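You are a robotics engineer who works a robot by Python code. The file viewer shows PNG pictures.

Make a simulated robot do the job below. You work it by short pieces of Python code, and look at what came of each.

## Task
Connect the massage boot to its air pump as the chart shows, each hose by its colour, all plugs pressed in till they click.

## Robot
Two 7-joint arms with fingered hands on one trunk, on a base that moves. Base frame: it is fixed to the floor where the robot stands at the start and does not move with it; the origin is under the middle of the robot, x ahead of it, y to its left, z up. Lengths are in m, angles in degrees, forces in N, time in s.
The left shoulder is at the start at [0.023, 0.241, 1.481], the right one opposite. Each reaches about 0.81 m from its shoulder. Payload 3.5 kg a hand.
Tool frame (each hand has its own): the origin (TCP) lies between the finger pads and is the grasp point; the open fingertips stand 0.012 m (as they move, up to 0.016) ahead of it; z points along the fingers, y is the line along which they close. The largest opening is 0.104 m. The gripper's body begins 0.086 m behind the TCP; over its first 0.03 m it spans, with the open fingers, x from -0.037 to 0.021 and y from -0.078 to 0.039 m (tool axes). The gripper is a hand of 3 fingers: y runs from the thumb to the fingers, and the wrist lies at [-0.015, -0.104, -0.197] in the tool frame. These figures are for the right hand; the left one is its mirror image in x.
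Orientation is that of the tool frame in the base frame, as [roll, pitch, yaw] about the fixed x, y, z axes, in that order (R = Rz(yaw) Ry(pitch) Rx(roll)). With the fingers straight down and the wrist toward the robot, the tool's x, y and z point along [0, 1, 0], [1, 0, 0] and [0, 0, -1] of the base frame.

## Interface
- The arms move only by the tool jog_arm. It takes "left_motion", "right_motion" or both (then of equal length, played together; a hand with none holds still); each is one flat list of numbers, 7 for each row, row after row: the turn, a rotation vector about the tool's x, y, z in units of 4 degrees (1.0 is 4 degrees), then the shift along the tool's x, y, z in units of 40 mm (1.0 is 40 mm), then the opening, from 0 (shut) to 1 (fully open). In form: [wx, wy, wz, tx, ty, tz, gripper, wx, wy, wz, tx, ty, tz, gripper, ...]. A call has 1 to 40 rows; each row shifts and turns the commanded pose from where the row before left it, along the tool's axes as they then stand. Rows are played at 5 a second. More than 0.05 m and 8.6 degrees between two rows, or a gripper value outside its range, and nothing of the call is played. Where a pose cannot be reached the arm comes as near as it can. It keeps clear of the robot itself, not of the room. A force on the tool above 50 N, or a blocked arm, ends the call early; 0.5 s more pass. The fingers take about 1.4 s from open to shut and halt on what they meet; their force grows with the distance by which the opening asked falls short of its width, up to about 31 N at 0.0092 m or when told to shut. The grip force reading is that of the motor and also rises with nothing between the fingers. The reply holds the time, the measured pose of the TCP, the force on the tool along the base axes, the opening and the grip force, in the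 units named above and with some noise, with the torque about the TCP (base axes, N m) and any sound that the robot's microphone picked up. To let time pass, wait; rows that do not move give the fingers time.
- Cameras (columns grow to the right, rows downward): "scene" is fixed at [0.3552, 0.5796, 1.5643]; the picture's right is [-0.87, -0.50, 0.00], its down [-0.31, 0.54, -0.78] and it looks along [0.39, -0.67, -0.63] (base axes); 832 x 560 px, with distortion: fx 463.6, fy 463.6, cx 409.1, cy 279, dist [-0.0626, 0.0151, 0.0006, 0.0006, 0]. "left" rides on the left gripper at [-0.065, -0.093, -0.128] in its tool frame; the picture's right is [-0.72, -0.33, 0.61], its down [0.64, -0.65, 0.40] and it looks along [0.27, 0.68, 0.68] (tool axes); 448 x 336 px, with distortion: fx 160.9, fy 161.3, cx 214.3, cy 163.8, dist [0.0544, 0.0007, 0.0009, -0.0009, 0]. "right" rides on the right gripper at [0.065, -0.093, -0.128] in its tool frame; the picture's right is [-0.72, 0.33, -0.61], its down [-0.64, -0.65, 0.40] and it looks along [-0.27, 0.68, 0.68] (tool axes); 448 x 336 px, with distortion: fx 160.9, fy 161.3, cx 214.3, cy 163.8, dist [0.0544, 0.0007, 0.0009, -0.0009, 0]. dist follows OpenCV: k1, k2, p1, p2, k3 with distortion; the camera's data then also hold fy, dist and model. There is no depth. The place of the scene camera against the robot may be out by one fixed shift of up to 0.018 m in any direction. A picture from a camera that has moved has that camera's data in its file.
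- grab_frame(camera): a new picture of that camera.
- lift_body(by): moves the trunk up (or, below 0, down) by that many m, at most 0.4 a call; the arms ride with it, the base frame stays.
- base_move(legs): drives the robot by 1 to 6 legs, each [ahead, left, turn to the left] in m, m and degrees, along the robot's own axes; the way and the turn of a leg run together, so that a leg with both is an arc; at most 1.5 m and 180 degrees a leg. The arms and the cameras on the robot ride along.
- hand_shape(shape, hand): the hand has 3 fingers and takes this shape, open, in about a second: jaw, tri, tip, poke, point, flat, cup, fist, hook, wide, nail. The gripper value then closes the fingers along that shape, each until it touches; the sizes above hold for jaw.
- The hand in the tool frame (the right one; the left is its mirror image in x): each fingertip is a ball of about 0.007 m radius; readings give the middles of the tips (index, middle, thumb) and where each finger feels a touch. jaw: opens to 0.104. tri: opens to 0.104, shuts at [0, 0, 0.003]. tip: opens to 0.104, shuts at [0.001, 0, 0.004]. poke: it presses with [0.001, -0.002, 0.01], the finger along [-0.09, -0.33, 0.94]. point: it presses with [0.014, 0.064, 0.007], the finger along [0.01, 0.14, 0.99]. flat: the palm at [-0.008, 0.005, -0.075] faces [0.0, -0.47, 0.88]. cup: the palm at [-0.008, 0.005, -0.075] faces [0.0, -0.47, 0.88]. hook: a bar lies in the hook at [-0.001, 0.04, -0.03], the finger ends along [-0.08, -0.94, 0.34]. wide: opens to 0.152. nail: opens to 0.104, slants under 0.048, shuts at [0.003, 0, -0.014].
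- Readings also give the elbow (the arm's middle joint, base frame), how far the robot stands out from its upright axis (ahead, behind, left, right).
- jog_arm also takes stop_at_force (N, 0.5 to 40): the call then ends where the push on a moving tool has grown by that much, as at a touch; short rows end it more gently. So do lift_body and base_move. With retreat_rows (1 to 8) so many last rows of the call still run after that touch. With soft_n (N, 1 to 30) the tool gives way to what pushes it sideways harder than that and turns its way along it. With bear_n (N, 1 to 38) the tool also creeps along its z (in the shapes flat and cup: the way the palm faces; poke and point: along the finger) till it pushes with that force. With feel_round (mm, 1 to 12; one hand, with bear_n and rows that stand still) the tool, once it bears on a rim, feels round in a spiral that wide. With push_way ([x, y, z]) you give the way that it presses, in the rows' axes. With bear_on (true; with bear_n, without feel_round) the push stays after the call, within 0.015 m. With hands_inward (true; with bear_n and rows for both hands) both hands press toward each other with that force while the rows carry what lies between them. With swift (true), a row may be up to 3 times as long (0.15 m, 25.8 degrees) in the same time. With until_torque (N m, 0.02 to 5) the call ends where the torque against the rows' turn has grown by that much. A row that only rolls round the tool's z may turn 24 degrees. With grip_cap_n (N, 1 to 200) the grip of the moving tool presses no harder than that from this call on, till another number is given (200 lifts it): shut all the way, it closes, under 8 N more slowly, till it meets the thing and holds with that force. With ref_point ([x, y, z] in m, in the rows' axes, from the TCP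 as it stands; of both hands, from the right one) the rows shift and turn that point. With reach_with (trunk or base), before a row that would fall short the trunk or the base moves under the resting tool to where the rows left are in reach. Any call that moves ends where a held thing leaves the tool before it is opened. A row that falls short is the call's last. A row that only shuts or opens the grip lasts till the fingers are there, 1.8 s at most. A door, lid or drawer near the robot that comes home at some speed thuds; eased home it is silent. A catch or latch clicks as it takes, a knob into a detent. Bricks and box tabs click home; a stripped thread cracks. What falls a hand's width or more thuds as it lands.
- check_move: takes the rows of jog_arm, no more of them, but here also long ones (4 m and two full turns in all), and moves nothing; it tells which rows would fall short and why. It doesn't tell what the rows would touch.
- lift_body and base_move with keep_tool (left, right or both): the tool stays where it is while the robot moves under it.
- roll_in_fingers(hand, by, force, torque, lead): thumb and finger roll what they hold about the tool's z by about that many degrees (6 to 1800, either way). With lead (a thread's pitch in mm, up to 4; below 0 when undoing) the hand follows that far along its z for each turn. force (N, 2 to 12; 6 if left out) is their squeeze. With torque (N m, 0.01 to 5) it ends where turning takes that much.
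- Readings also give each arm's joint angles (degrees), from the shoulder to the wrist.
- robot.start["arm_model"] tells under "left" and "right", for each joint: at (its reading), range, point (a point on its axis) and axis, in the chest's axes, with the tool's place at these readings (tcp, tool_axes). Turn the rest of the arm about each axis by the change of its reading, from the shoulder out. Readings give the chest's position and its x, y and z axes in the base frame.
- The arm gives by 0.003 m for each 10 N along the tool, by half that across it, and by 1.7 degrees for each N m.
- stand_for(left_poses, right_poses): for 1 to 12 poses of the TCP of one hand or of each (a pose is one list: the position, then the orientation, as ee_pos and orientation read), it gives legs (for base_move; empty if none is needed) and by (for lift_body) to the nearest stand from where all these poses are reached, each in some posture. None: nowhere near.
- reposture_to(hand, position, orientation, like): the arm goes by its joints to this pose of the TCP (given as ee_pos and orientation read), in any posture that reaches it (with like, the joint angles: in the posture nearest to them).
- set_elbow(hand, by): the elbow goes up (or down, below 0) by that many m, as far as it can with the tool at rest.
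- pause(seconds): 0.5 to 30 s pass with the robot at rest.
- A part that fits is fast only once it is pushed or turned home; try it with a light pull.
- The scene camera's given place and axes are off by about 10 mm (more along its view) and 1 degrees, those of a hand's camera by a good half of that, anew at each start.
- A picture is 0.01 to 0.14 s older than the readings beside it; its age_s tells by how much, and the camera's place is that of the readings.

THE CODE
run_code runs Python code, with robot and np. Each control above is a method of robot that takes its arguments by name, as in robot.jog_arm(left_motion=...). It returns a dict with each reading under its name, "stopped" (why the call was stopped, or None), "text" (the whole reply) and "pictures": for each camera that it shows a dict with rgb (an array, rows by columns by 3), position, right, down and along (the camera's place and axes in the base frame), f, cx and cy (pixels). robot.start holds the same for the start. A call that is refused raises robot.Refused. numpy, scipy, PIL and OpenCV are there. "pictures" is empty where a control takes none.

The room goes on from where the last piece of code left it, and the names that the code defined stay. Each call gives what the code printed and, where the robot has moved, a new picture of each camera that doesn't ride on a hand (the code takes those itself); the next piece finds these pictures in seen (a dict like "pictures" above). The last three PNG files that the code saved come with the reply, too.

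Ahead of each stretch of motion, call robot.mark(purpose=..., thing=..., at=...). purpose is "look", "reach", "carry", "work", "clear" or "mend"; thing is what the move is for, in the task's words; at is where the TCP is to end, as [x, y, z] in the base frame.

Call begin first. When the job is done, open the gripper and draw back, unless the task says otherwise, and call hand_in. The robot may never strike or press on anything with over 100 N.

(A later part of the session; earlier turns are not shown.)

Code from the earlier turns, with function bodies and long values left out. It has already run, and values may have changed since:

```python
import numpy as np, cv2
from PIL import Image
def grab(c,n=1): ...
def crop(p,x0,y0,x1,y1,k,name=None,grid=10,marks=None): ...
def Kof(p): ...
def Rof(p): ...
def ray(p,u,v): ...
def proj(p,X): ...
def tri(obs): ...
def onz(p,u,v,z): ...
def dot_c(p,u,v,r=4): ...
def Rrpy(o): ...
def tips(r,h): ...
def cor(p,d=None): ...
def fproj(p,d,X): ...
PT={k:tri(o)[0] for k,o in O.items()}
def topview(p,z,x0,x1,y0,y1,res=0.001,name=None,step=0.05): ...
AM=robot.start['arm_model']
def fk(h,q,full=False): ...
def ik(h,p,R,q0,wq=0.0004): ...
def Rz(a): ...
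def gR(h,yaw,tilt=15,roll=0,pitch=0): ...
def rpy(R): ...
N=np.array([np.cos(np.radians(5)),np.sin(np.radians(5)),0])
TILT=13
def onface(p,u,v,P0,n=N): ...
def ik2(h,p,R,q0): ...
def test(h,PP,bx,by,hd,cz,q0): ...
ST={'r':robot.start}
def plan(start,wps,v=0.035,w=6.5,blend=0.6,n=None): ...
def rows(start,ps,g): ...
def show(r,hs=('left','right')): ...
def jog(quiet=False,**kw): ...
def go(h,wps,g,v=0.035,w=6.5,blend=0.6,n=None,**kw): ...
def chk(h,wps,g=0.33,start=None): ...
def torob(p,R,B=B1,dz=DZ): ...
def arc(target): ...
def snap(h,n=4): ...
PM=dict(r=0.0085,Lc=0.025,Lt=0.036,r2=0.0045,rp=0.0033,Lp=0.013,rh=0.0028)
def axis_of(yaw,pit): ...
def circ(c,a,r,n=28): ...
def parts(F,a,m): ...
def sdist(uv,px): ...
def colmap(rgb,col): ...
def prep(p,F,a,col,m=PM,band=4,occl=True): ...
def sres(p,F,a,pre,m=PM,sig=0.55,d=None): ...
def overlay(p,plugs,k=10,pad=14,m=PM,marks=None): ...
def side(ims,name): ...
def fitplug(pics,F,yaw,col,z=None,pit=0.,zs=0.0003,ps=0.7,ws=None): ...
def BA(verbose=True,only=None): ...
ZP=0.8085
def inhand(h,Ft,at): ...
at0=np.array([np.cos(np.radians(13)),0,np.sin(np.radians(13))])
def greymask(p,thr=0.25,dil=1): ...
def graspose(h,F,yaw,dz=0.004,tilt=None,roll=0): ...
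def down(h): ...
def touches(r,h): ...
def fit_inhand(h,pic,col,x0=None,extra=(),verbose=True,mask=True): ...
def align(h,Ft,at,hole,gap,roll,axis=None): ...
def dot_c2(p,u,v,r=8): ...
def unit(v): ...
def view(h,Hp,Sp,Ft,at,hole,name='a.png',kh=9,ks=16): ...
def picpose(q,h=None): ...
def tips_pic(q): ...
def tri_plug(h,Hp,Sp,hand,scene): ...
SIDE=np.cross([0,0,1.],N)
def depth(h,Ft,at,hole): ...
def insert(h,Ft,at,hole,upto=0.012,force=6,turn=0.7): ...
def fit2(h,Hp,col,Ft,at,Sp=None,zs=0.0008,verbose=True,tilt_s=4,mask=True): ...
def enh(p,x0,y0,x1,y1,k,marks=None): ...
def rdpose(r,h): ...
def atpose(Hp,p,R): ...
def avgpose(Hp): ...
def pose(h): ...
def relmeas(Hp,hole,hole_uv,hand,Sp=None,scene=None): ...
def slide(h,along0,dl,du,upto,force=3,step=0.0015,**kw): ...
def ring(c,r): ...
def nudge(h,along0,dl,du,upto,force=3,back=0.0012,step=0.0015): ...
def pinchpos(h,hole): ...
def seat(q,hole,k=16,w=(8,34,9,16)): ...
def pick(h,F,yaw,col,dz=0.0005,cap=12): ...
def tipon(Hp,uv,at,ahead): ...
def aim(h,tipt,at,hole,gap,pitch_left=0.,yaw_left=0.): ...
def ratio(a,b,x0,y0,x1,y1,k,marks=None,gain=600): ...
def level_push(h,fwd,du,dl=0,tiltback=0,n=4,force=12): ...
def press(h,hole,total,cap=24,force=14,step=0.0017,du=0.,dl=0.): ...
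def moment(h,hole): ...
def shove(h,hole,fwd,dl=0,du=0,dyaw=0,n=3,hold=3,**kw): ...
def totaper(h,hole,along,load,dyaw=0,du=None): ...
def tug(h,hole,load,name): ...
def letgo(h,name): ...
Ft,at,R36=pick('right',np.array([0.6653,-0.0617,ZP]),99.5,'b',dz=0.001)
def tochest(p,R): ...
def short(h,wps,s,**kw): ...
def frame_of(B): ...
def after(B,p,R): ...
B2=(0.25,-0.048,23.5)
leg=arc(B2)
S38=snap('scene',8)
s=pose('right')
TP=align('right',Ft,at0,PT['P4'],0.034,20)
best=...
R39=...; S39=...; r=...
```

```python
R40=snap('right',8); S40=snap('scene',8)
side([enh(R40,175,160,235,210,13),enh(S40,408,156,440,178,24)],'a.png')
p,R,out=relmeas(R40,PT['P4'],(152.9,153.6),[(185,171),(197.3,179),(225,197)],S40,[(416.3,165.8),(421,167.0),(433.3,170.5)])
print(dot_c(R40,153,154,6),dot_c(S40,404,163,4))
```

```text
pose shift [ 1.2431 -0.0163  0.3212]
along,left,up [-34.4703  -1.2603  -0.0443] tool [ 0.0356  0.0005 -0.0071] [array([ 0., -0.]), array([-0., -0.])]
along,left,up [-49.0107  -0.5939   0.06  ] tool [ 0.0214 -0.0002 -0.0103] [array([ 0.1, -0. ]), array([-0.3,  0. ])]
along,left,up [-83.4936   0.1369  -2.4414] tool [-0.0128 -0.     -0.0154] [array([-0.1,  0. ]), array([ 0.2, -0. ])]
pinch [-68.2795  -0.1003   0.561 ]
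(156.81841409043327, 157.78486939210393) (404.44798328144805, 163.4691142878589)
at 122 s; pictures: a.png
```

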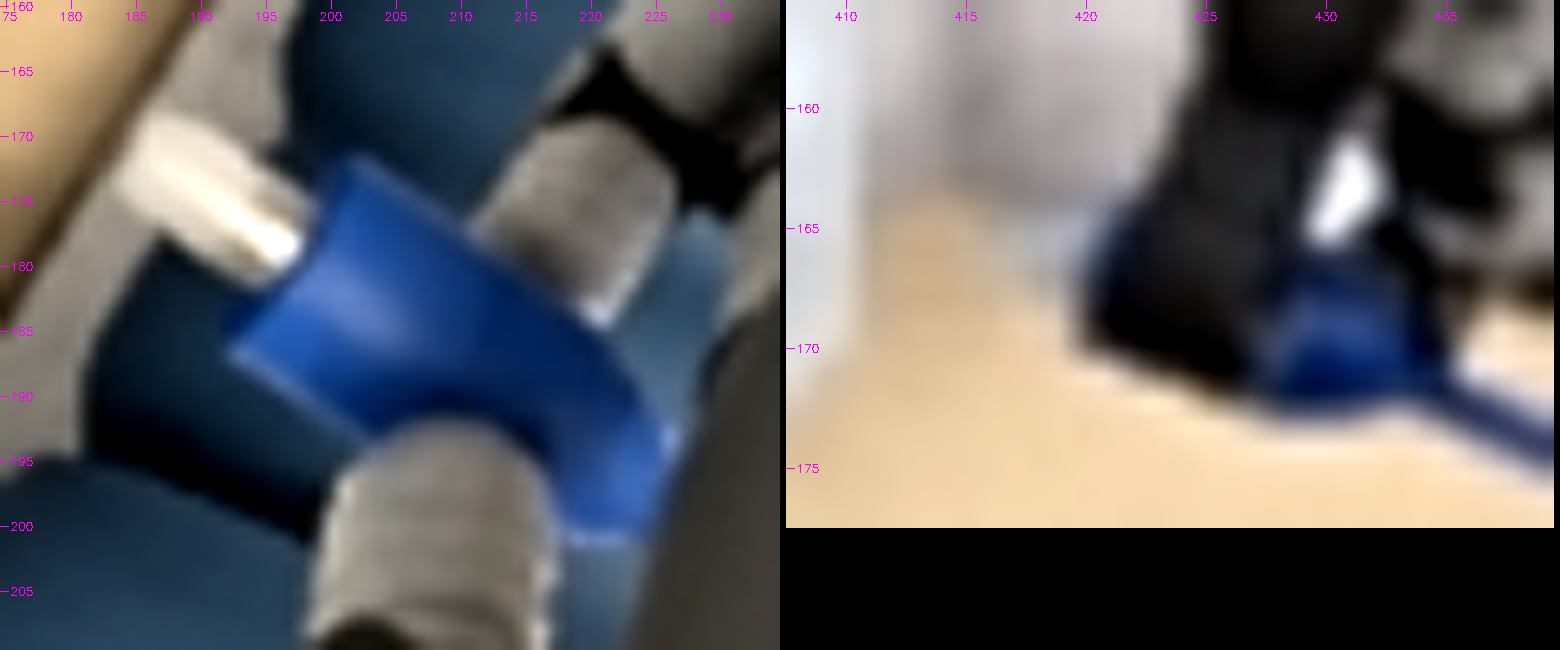

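```python
tipt=np.array([0.0358,0.0005,-0.0069]); at=unit([0.98,0.008,0.19])
g=aim('right',tipt,at,PT['P4'],0.014,pitch_left=0.5)
print(g[0],pose('right')[0])
robot.mark(purpose='carry',thing='blue plug to pump socket 4',at=[float(v) for v in g[0]])
r=go('right',[g],0.0,v=0.008,w=3)
R41=snap('right',8); S41=snap('scene',8)
Ft=tipt-at*PM['Lp']
view('right',R41,S41,Ft,at,PT['P4'],name='a.png',kh=9,ks=16)
side([enh(R41,160,152,220,202,13),enh(S41,398,154,430,176,24)],'b.png')
```

```text
plug now: yaw 3.9 pitch 1.7
[ 0.8971 -0.4033  0.9961] [ 0.8762 -0.4056  0.9949]
t 123.2 stopped None
right [0.8971, -0.4038, 0.9953] [-159.5, -11.1, 1.4] F [0.4, -0.1, 0.0] T [0.03, 0.02, -0.01] w 0.011 11.9 q [-56.3, 120.5, 13.7, 80.0, 93.9, -46.2, 130.3] tips [[0.0025, 0.0119, -0.0137], [-0.0095, -0.0017, -0.059], [0.0028, -0.0136, -0.016]]
  > right_touch: [[0.0024, 0.009, -0.0136], -, [0.0026, -0.0092, -0.0149]]
  > right joints allow a turn about the tool's z of: [30.0, -110.0]
right tip,front,tail,hole [[185.0, 171.1], [196.8, 178.5], [224.4, 195.9], [172.7, 164.1]]
scene tip,front,tail,hole [[409.1, 164.2], [413.9, 165.3], [425.6, 168.0], [404.4, 163.4]]
tip - hole: along -13.8 left -0.4 up 0.5 mm; axis yaw 4.8 pitch 0.7
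at 123 s; pictures: scene, a.png, b.png
```

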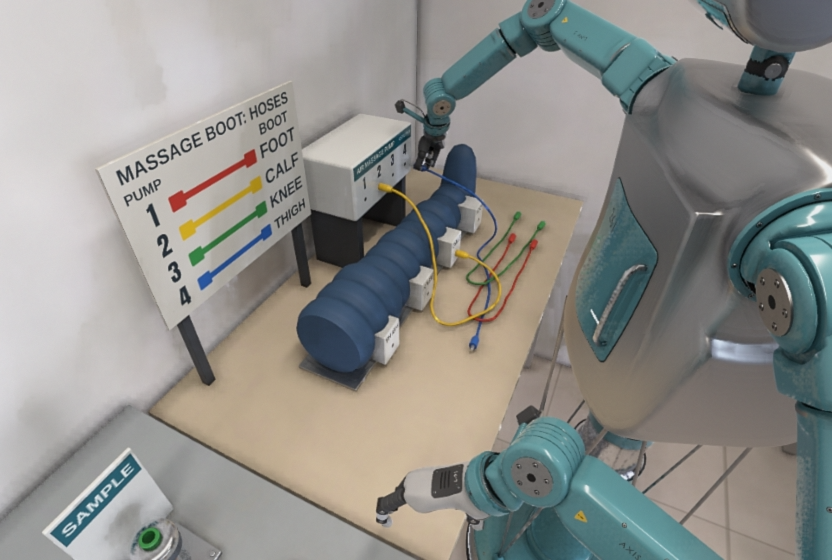

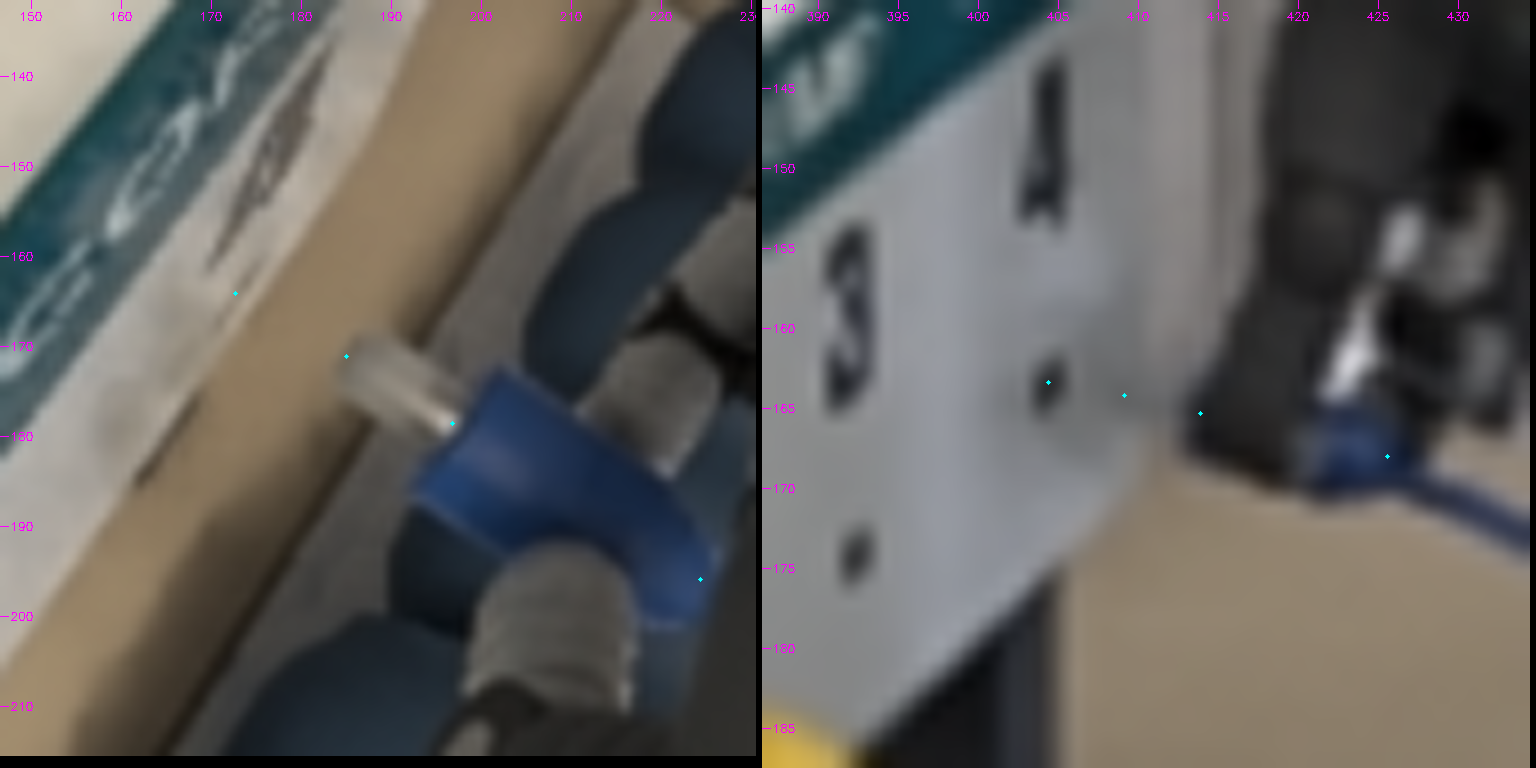

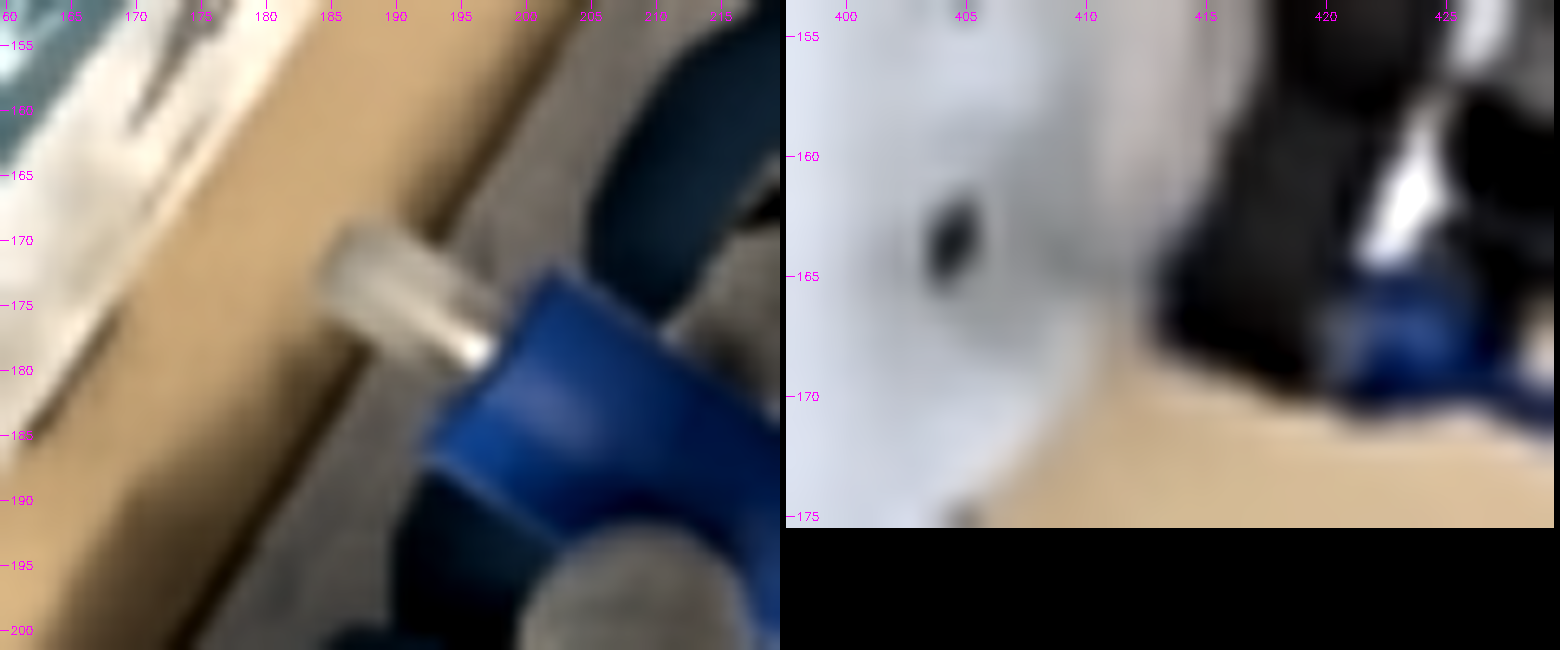

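```python
p,R,out=relmeas(R41,PT['P4'],(173.0,163.4),[(185.4,171.4),(197.3,179),(225,196.5)],S41,[(409.3,164.3),(414,165.3),(425.8,168.3)])
e=out[0]-PT['P4']; dl=-(e@SIDE); du=-e[2]
print(dl,du)
robot.mark(purpose='work',thing='blue plug into pump socket 4',at=[float(v) for v in pose('right')[0]+N*0.028])
r=slide('right',e@N,np.clip(dl,-0.001,0.001),np.clip(du,-0.0007,0.0007),0.008,force=4)
print(pinchpos('right',PT['P4'])); moment('right',PT['P4'])
R42=snap('right',4); S42=snap('scene',6)
side([enh(R42,170,155,235,210,11),seat(S42,PT['P4'])],'a.png')
```

```text
pose shift [ 0.205   0.7245 -0.1683]
along,left,up [-14.3463   0.4875   0.6694] tool [ 0.0351  0.0002 -0.0074] [array([-0.1,  0. ]), array([0.2, 0. ])]
along,left,up [-28.3454   0.7546   0.8803] tool [ 0.0214 -0.0002 -0.0103] [array([-0.,  0.]), array([ 0.1, -0. ])]
along,left,up [-62.461    0.6455  -0.4651] tool [-0.0123  0.     -0.016 ] [array([-0.1,  0. ]), array([ 0.1, -0. ])]
pinch [-47.6115   0.9364   1.6771]
-0.00048749118049986614 -0.0006694064472443362
t 125.3 stopped stopped in row 8 (right hand): the force on the tool changed by as much as was asked; the commanded pose now lies on the row's line, as far along as the tool got
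right [0.9114, -0.4039, 0.9952] [-159.5, -11.2, 1.4] F [-2.2, -0.5, 1.5] T [0.01, 0.0, -0.01] w 0.011 11.9 q [-60.2, 122.1, 16.6, 75.0, 97.5, -46.3, 126.8] tips [[0.0025, 0.0119, -0.0137], [-0.0095, -0.0017, -0.059], [0.0028, -0.0136, -0.016]]
  > right_touch: [[0.0031, 0.0076, -0.0137], -, [0.0029, -0.0089, -0.015]]
  > right joints allow a turn about the tool's z of: [20.0, -110.0]
  > stopped in row 8 (right hand): the force on the tool changed by as much as was asked; the commanded pose now lies on the row's line, as far along as the tool got
tip now about: depth 0.0 mm, moved left -1.3 up -1.1
[-33.571   -1.0638   0.7243]
push 2.2 side -0.3 up 1.5 | moment about pin: pitch 0.085 yaw 0.009
at 125 s; pictures: scene, a.png
```

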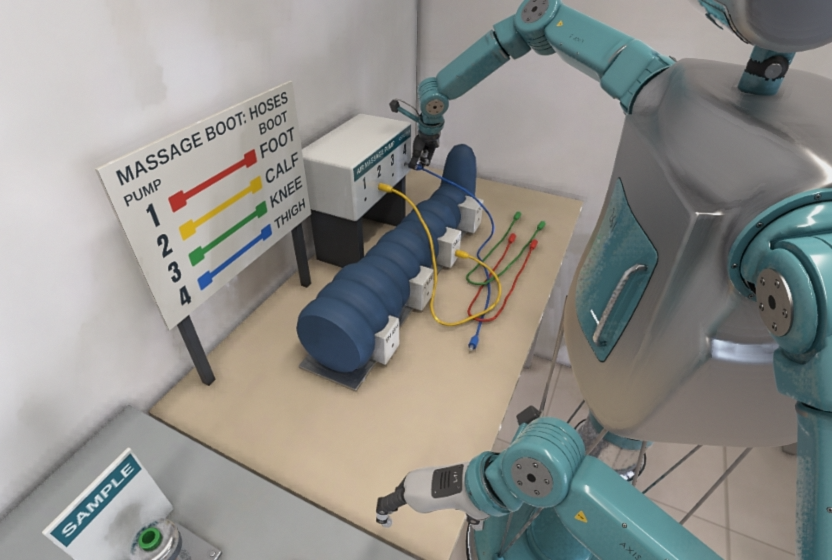

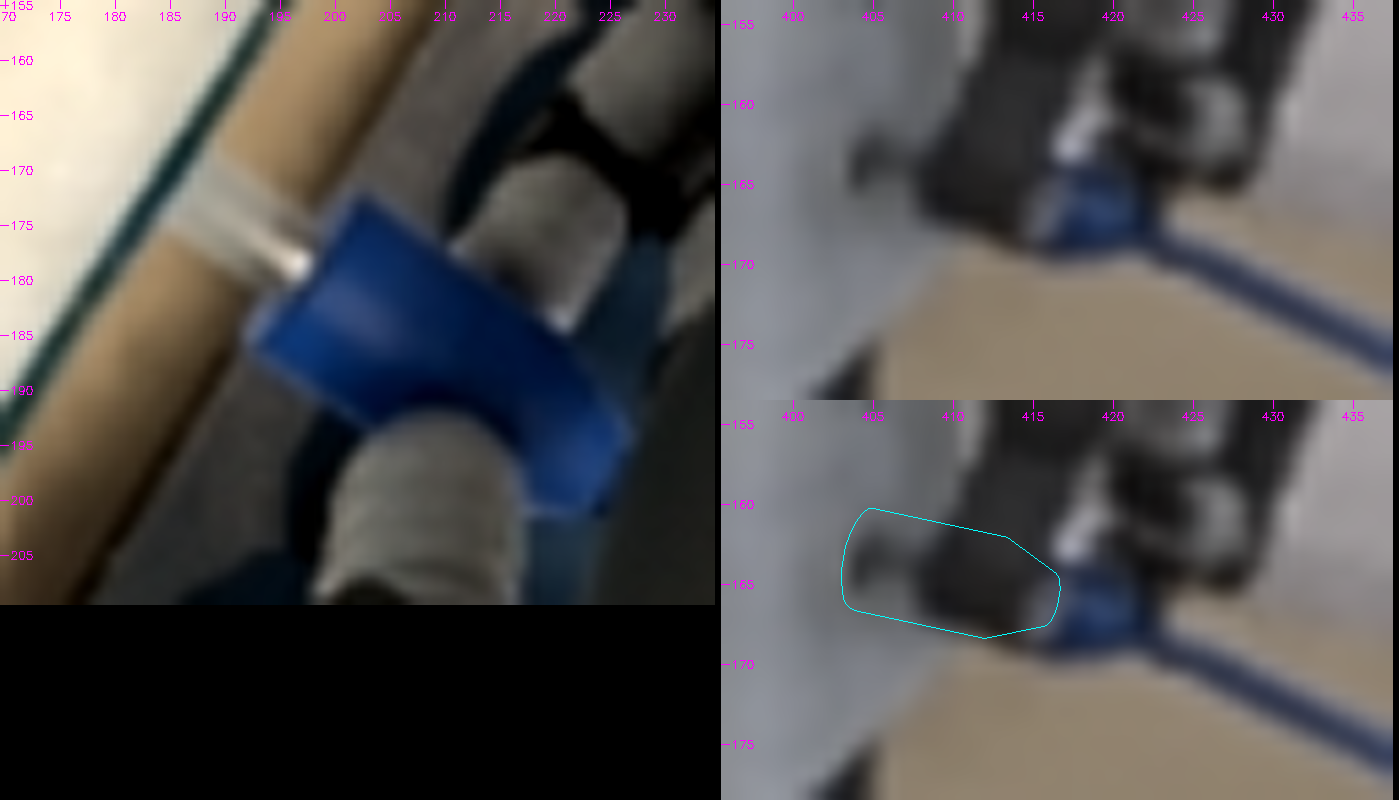

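```python
r=nudge('right',0.0,0.0013,0.0001,0.008,force=4)
print(pinchpos('right',PT['P4'])); moment('right',PT['P4'])
R42=snap('right',4); S42=snap('scene',6)
side([enh(R42,170,155,235,210,11),seat(S42,PT['P4'])],'a.png')
```

```text
t 127.5 stopped stopped in row 8 (right hand): the force on the tool changed by as much as was asked; the commanded pose now lies on the row's line, as far along as the tool got
right [0.9157, -0.4009, 0.9951] [-159.5, -11.4, 1.4] F [-1.9, -1.1, -0.5] T [-0.02, 0.0, 0.02] w 0.011 12.0 q [-61.5, 122.7, 17.5, 73.8, 98.4, -46.3, 126.2] tips [[0.0025, 0.0119, -0.0137], [-0.0095, -0.0017, -0.059], [0.0028, -0.0136, -0.016]]
  > right_touch: [[0.0037, 0.0072, -0.0143], -, [0.0038, -0.0095, -0.0149]]
  > right joints allow a turn about the tool's z of: [10.0, -100.0]
  > stopped in row 8 (right hand): the force on the tool changed by as much as was asked; the commanded pose now lies on the row's line, as far along as the tool got
tip now about: depth 4.2 mm, moved left 1.8 up -0.8
[-29.3631   0.7139  -0.1223]
push 2.0 side -0.9 up -0.5 | moment about pin: pitch 0.014 yaw 0.061
at 127 s; pictures: scene, a.png
```

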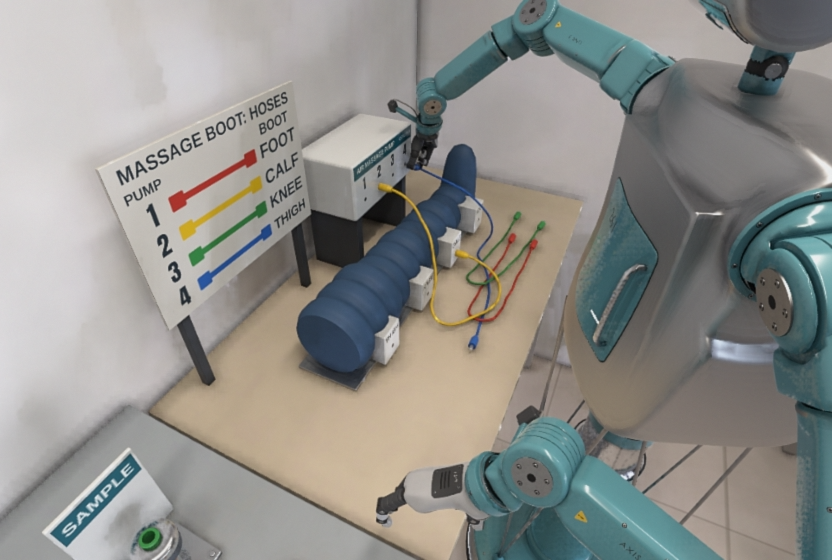

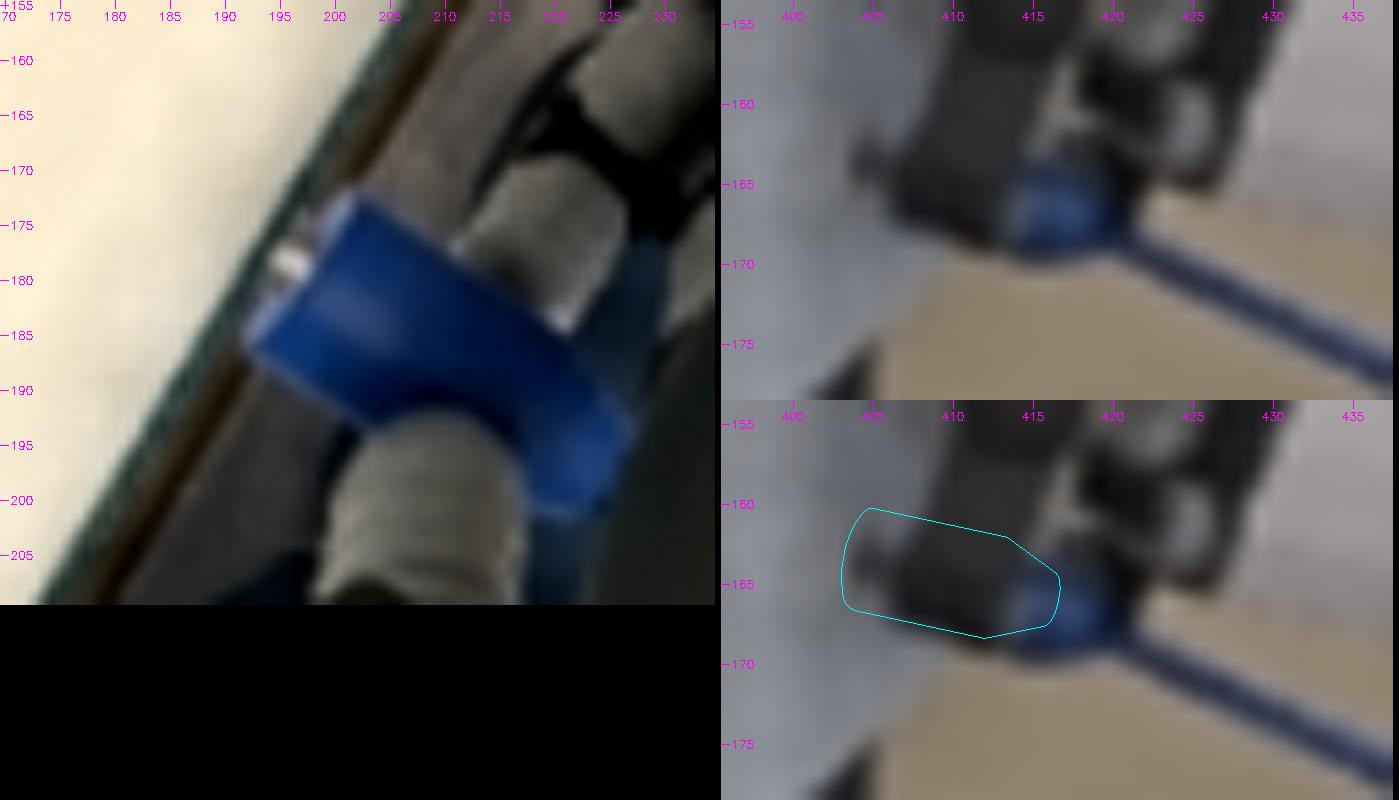

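```python
r=shove('right',PT['P4'],0.012,dl=-0.0003,du=0.0,dyaw=-2.5,n=6,hold=2,grip_cap_n=24,stop_at_force=17)
print(r.get('heard'))
R43=snap('right',4); S43=snap('scene',6)
side([enh(R43,170,155,235,210,11),seat(S43,PT['P4'])],'a.png')
```

```text
t 129.4 stopped None
right [0.9226, -0.4014, 0.9946] [-159.5, -10.9, -1.2] F [-13.5, -2.6, 0.6] T [0.05, -0.16, -0.09] w 0.0103 24.4 q [-64.1, 124.4, 19.2, 70.1, 101.4, -47.8, 126.0] tips [[0.0025, 0.0119, -0.0137], [-0.0095, -0.0017, -0.059], [0.0007, -0.0138, -0.0169]]
  > left_mean force: [0.35, 0.08, 0.3]
  > right_mean force: [-13.07, -2.36, -0.03]
  > right_touch: [[0.0034, 0.0083, -0.0145], -, [0.0011, -0.0091, -0.0154]]
  > right joints allow a turn about the tool's z of: [10.0, -80.0]
pinch [-23.8751  -0.4831   0.5402]
push 13.2 side -1.2 up -0.0 | moment about pin: pitch 0.023 yaw -0.008
None
at 129 s; pictures: scene, a.png
```

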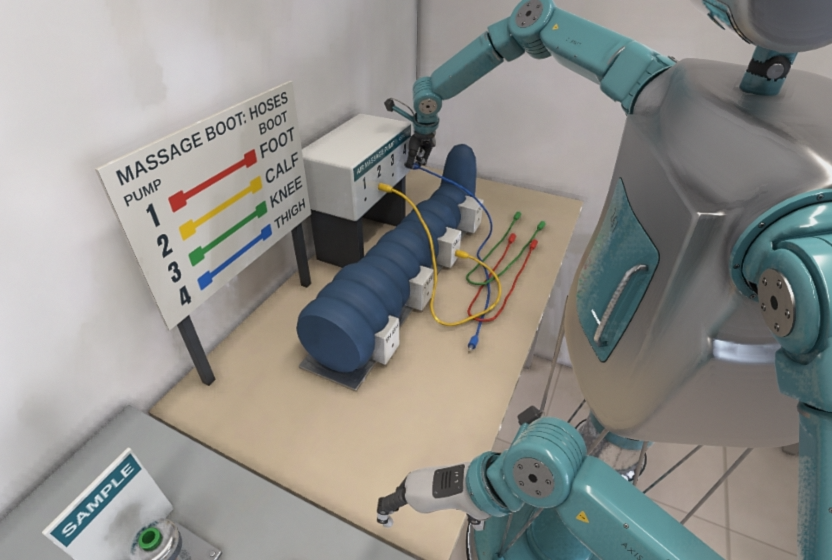

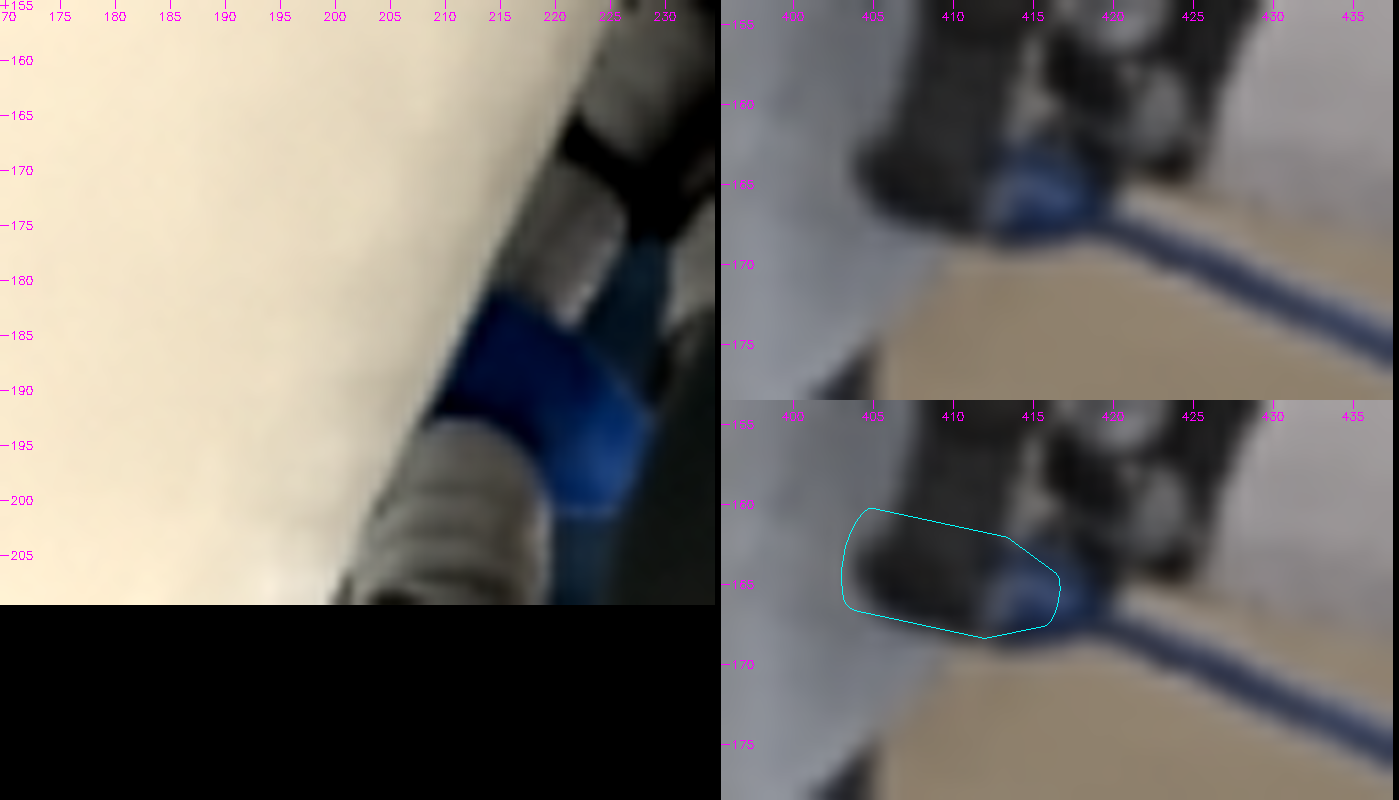

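```python
r=shove('right',PT['P4'],0.011,dl=0.0003,du=0.0,dyaw=-1.5,n=6,hold=2,grip_cap_n=30,stop_at_force=13)
print(r.get('heard'))
R43=snap('right',4); S43=snap('scene',6)
side([enh(R43,190,155,255,210,11),seat(S43,PT['P4'])],'a.png')
```

```text
t 131.2 stopped None
right [0.9306, -0.3996, 0.9949] [-159.6, -11.0, -2.7] F [-21.1, 0.3, 3.3] T [-0.02, -0.27, -0.18] w 0.0102 29.8 q [-66.2, 127.0, 18.6, 66.3, 106.0, -47.5, 124.7] tips [[0.0025, 0.0119, -0.0137], [-0.0095, -0.0017, -0.059], [-0.0013, -0.0132, -0.017]]
  > left_mean force: [0.44, -0.3, -0.03]
  > right_mean force: [-20.65, -0.39, 2.74]
  > right_touch: [[0.003, 0.0086, -0.0139], -, [-0.0009, -0.0079, -0.0158]]
  > right joints allow a turn about the tool's z of: [0.0, -80.0]
  > heard: snap
pinch [-17.5283   0.2461   1.1053]
push 20.6 side 1.4 up 2.7 | moment about pin: pitch 0.059 yaw -0.111
snap
at 131 s; pictures: scene, a.png
```

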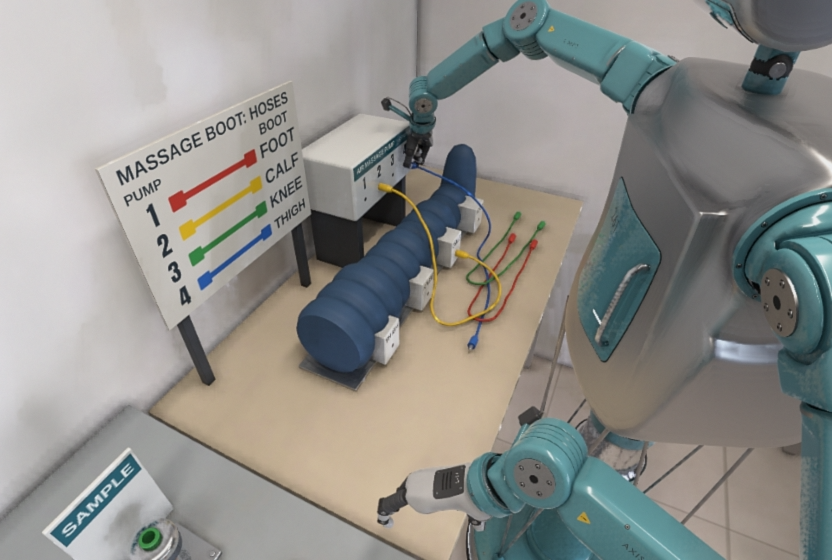

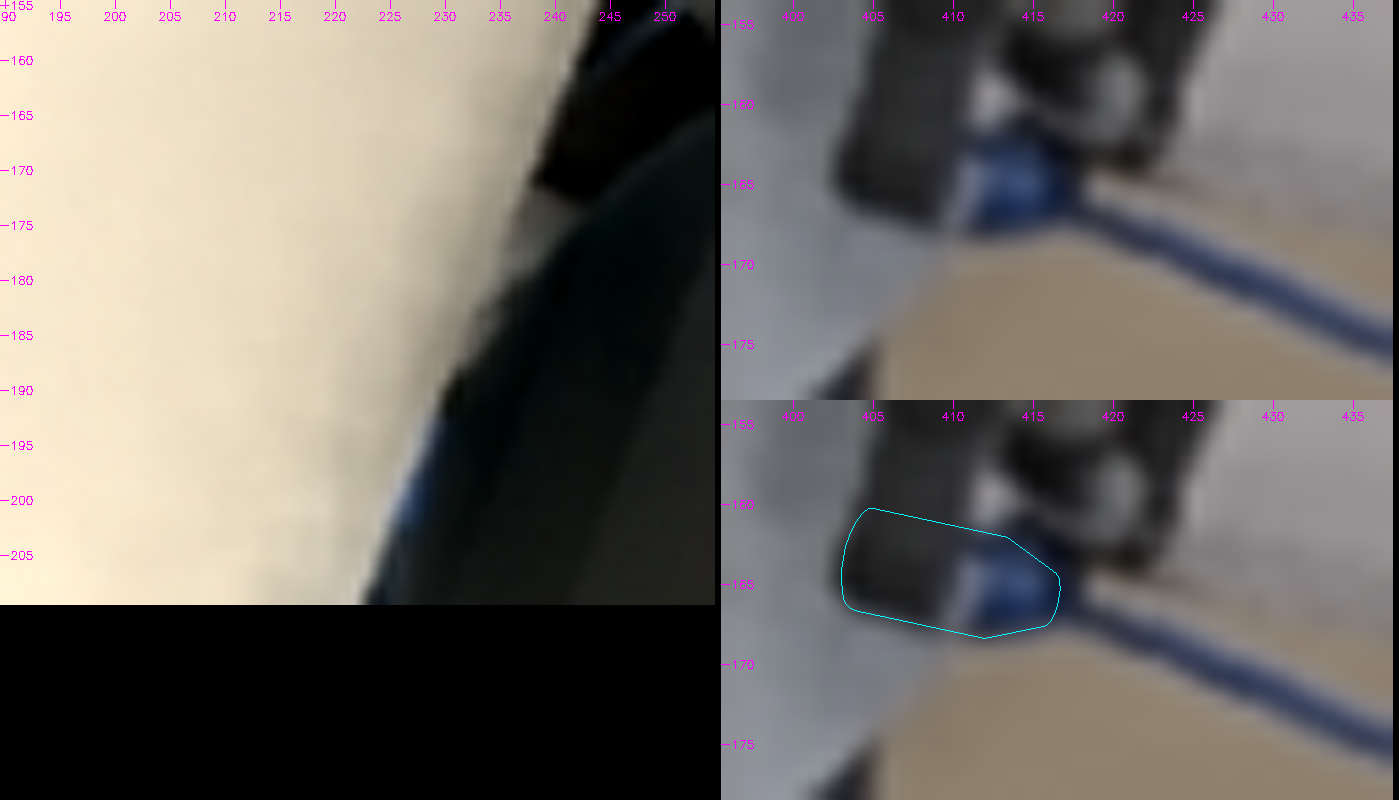

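```python
tug('right',PT['P4'],20.6,'blue plug in pump socket 4')
S44=snap('scene',8)
tip=onz(cor(S44),473,348,ZP); tail=onz(cor(S44),476.5,335,ZP); print(tip,tail)
yaw=np.degrees(np.arctan2(*(tip-tail)[[1,0]])); F=tail+unit(tip-tail)*0.034
xb2=fitplug([S44],F,yaw,'b',z=ZP); print(xb2)
side([overlay(S44,[(xb2[:3],axis_of(*xb2[3:]))],k=14,pad=15),seat(S44,PT['P4'],k=12)],'a.png')
```

```text
pull 4.8 N pinch [-19.4415   0.9867   0.6783] width 0.0099 None None
[ 0.5739 -0.0744  0.8085] [ 0.5834 -0.1134  0.8085]
[ 0.5804 -0.0777  0.8085 97.586   0.1179]
at 132 s; pictures: scene, a.png
```

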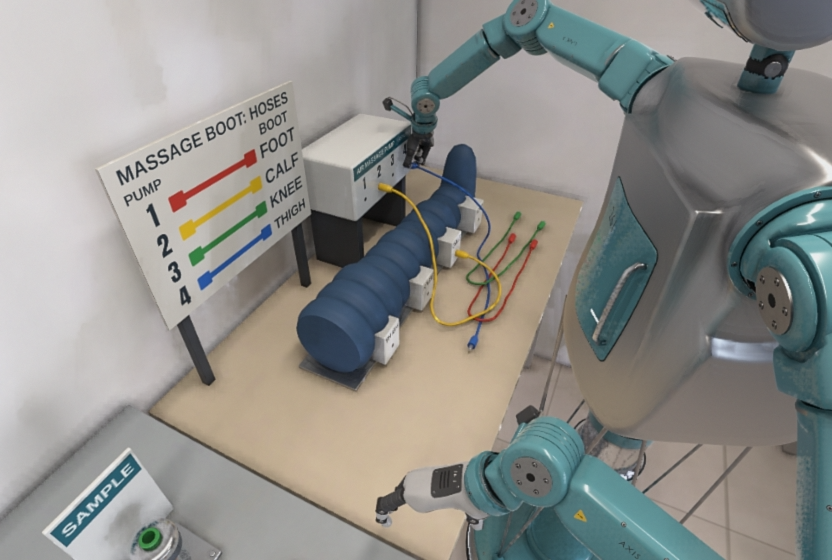

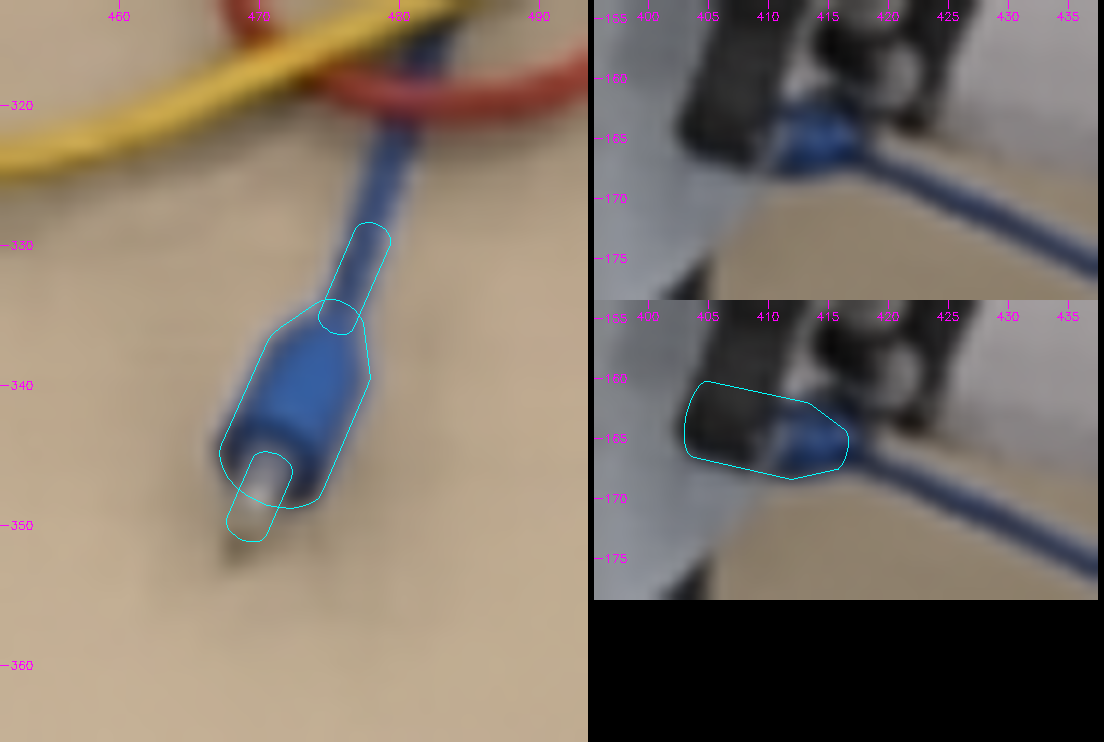

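```python
s=pose('right'); p,R=s
gb=graspose('right',xb2[:3],xb2[3],dz=0.001)
hov=(gb[0]+[0,0,0.045],gb[1])
wps=[(p+[0,0,0.035]-0.018*N,R),(np.array([0.80,-0.36,1.07]),gR('right',20,13,15)),(np.array([0.64,-0.18,0.99]),gR('right',72,13,3)),hov]
n,t,ps=short('right',wps,s,v=0.04,w=7); print(n,t,len(ps))
T5=align('right',np.array([0.0225,0,-0.0102]),at0,PT['THIGH'],0.035,25)
for roll in (15,20,25,30):
    T5=align('right',np.array([0.0225,0,-0.0102]),at0,PT['THIGH'],0.035,roll)
    T6=align('right',np.array([0.0225,0,-0.0102]),at0,PT['THIGH'],-0.02,roll)
    r=robot.check_move(right_motion=rows(s,wps+[gb,(gb[0]+[0,0,0.04],gb[1]),((gb[0]+T5[0])/2+[0,0,0.04],gR('right',50,13,roll/2)),T5,T6],0.3)); print(roll,r['text'][:300])
x,y,hd=ST['r']['robot x, y, heading']
test('right',{'grasp':gb,'T5':align('right',np.array([0.0225,0,-0.0102]),at0,PT['THIGH'],0.035,22),'T6':align('right',np.array([0.0225,0,-0.0102]),at0,PT['THIGH'],-0.02,22)},x,y,hd,1.33,[-20,40,0,100,0,-45,100])
topview(S44,0.805,0.45,0.85,-0.7,0.15,res=0.0007,name='a.png');
```

```text
8 right hand would fall short: row 11, 12, 13, 15, 16, 17, 18, 19 (row 11: joint 4 at its end (1 is at the shoulder); short by 0.021 m and 4.0 degrees; another posture of t 19
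15 right hand would fall short: row 3, 4, 5, 6, 7, 8, 9 (row 3: joint 4 at its end (1 is at the shoulder); short by 0.09 m and 19.0 degrees; another posture of the arm reaches the last pose; with reach_with the robot looks for a place from which the rows are in reach)
right fingertips at the last pose,
20 right hand would fall short: row 3, 4, 5, 6, 7, 8, 9 (row 3: joint 4 at its end (1 is at the shoulder); short by 0.09 m and 19.0 degrees; another posture of the arm reaches the last pose; with reach_with the robot looks for a place from which the rows are in reach)
right fingertips at the last pose,
25 right hand would fall short: row 3, 4, 5, 6, 7, 8, 9 (row 3: joint 4 at its end (1 is at the shoulder); short by 0.09 m and 19.0 degrees; another posture of the arm reaches the last pose; with reach_with the robot looks for a place from which the rows are in reach)
right fingertips at the last pose,
30 right hand would fall short: row 3, 4, 5, 6, 7, 8, 9 (row 3: joint 4 at its end (1 is at the shoulder); short by 0.09 m and 19.0 degrees; another posture of the arm reaches the last pose; with reach_with the robot looks for a place from which the rows are in reach)
right fingertips at the last pose,
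right 0.2581 -0.0488 23.8 1.33
   grasp [-19.  28. -34. 111. -20. -52.  74.] 0.0 elbow [ 0.3653 -0.406   1.0642] reach 0.376
   T5 [  26.    8.  -59.   83.   12. -102.  169.] 0.0 elbow [ 0.516  -0.2194  1.0658] reach 0.474
   T6 [ 36.   9. -63.  72.  21. -95. 168.] 0.0 elbow [ 0.5548 -0.2062  1.0934] reach 0.503
at 132 s; pictures: scene, a.png
```

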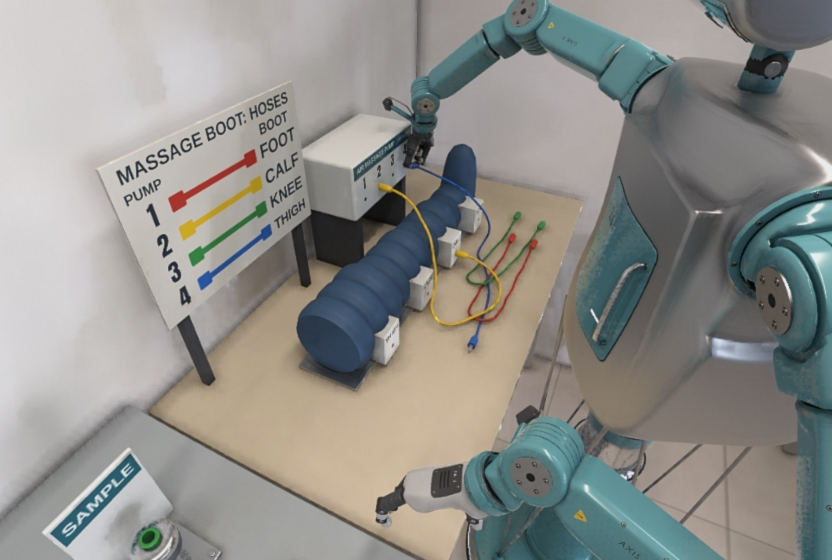

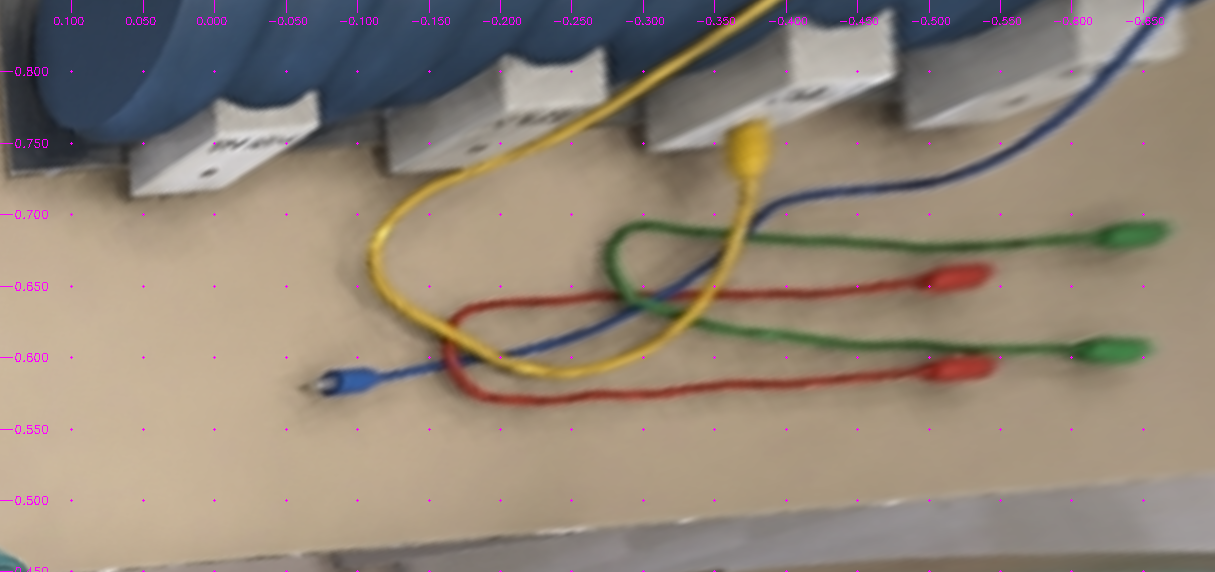

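```python
for name,wps in {
 'A':[(p+[0,0,0.035]-0.018*N,R),(np.array([0.81,-0.36,1.05]),gR('right',12,13,20)),(np.array([0.71,-0.24,0.98]),gR('right',45,13,18)),(np.array([0.63,-0.14,0.905]),gR('right',80,13,8)),hov],
 'B':[(p+[0,0,0.035]-0.018*N,R),(np.array([0.82,-0.34,1.05]),gR('right',15,13,18)),(np.array([0.72,-0.20,0.97]),gR('right',55,13,15)),(np.array([0.63,-0.12,0.895]),gR('right',88,13,6)),hov]}.items():
    n,t,ps=short('right',wps,s,v=0.04,w=7); print(name,n,t,len(ps))
    for roll in (15,25):
        T5=align('right',np.array([0.0225,0,-0.0102]),at0,PT['THIGH'],0.035,roll)
        T6=align('right',np.array([0.0225,0,-0.0102]),at0,PT['THIGH'],-0.025,roll)
        ps2=plan(gb,[(gb[0]+[0,0,0.03],gb[1]),((gb[0]+T5[0])/2+[0,0,0.04],gR('right',50,13,roll/2)),T5],v=0.04,w=7)
        r=robot.check_move(right_motion=rows(s,ps+[gb]+ps2+[T6],0.3)); print(roll,len(ps2),r['text'][:700])
print(AM['right']['range'])
```

```text
A 7 right hand would fall short: row 13, 14, 15, 16, 17, 18, 19 (row 13: joint 1, 7 at its end (1 is at the shoulder); short by 0.024 m and 6.0 degrees; another posture of th 19
15 17 right hand would fall short: row 13, 14, 15, 16, 17, 18, 19, 20, 21, 22, 23, 24, 25, 26, 27, 28, 29, 30, 31, 32, 33, 34, 35, 36, 37, 38 (row 13: joint 1, 7 at its end (1 is at the shoulder); short by 0.024 m and 6.0 degrees; another posture of the arm reaches the last pose; with reach_with the robot looks for a place from which the rows are in reach)
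right fingertips at the last pose, as now bent (base frame): [[0.702, 0.02, 0.835], [0.68, 0.021, 0.88], [0.697, 0.043, 0.844]]
25 17 right hand would fall short: row 13, 14, 15, 16, 17, 18, 19, 20, 21, 22, 23, 24, 25, 26, 27, 28, 29, 30, 31, 32, 33, 34, 35, 36, 37, 38 (row 13: joint 1, 7 at its end (1 is at the shoulder); short by 0.024 m and 6.0 degrees; another posture of the arm reaches the last pose; with reach_with the robot looks for a place from which the rows are in reach)
right fingertips at the last pose, as now bent (base frame): [[0.702, 0.021, 0.834], [0.68, 0.014, 0.878], [0.697, 0.043, 0.847]]
B 7 right hand would fall short: row 13, 14, 15, 16, 17, 18, 19 (row 13: joint 1, 7 at its end (1 is at the shoulder); short by 0.011 m and 2.0 degrees; another posture of th 19
15 17 right hand would fall short: row 13, 14, 15, 16, 17, 18, 19, 20, 21, 22, 23, 24, 25, 26, 27, 28, 29, 30, 31, 32, 33, 34, 35, 36, 37, 38 (row 13: joint 1, 7 at its end (1 is at the shoulder); short by 0.011 m and 2.0 degrees; another posture of the arm reaches the last pose; with reach_with the robot looks for a place from which the rows are in reach)
right fingertips at the last pose, as now bent (base frame): [[0.702, 0.02, 0.836], [0.68, 0.021, 0.88], [0.697, 0.043, 0.844]]
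25 17 right hand would fall short: row 13, 14, 15, 16, 17, 18, 19, 20, 21, 22, 23, 24, 25, 26, 27, 28, 29, 30, 31, 32, 33, 34, 35, 36, 37, 38 (row 13: joint 1, 7 at its end (1 is at the shoulder); short by 0.011 m and 2.0 degrees; another posture of the arm reaches the last pose; with reach_with the robot looks for a place from which the rows are in reach)
right fingertips at the last pose, as now bent (base frame): [[0.701, 0.021, 0.834], [0.68, 0.014, 0.878], [0.697, 0.043, 0.847]]
[[-66.0, 170.0], [-23.0, 147.0], [-147.0, 147.0], [2.0, 144.0], [-164.0, 164.0], [-115.0, 115.0], [-172.0, 172.0]]
at 132 s; pictures: scene
```

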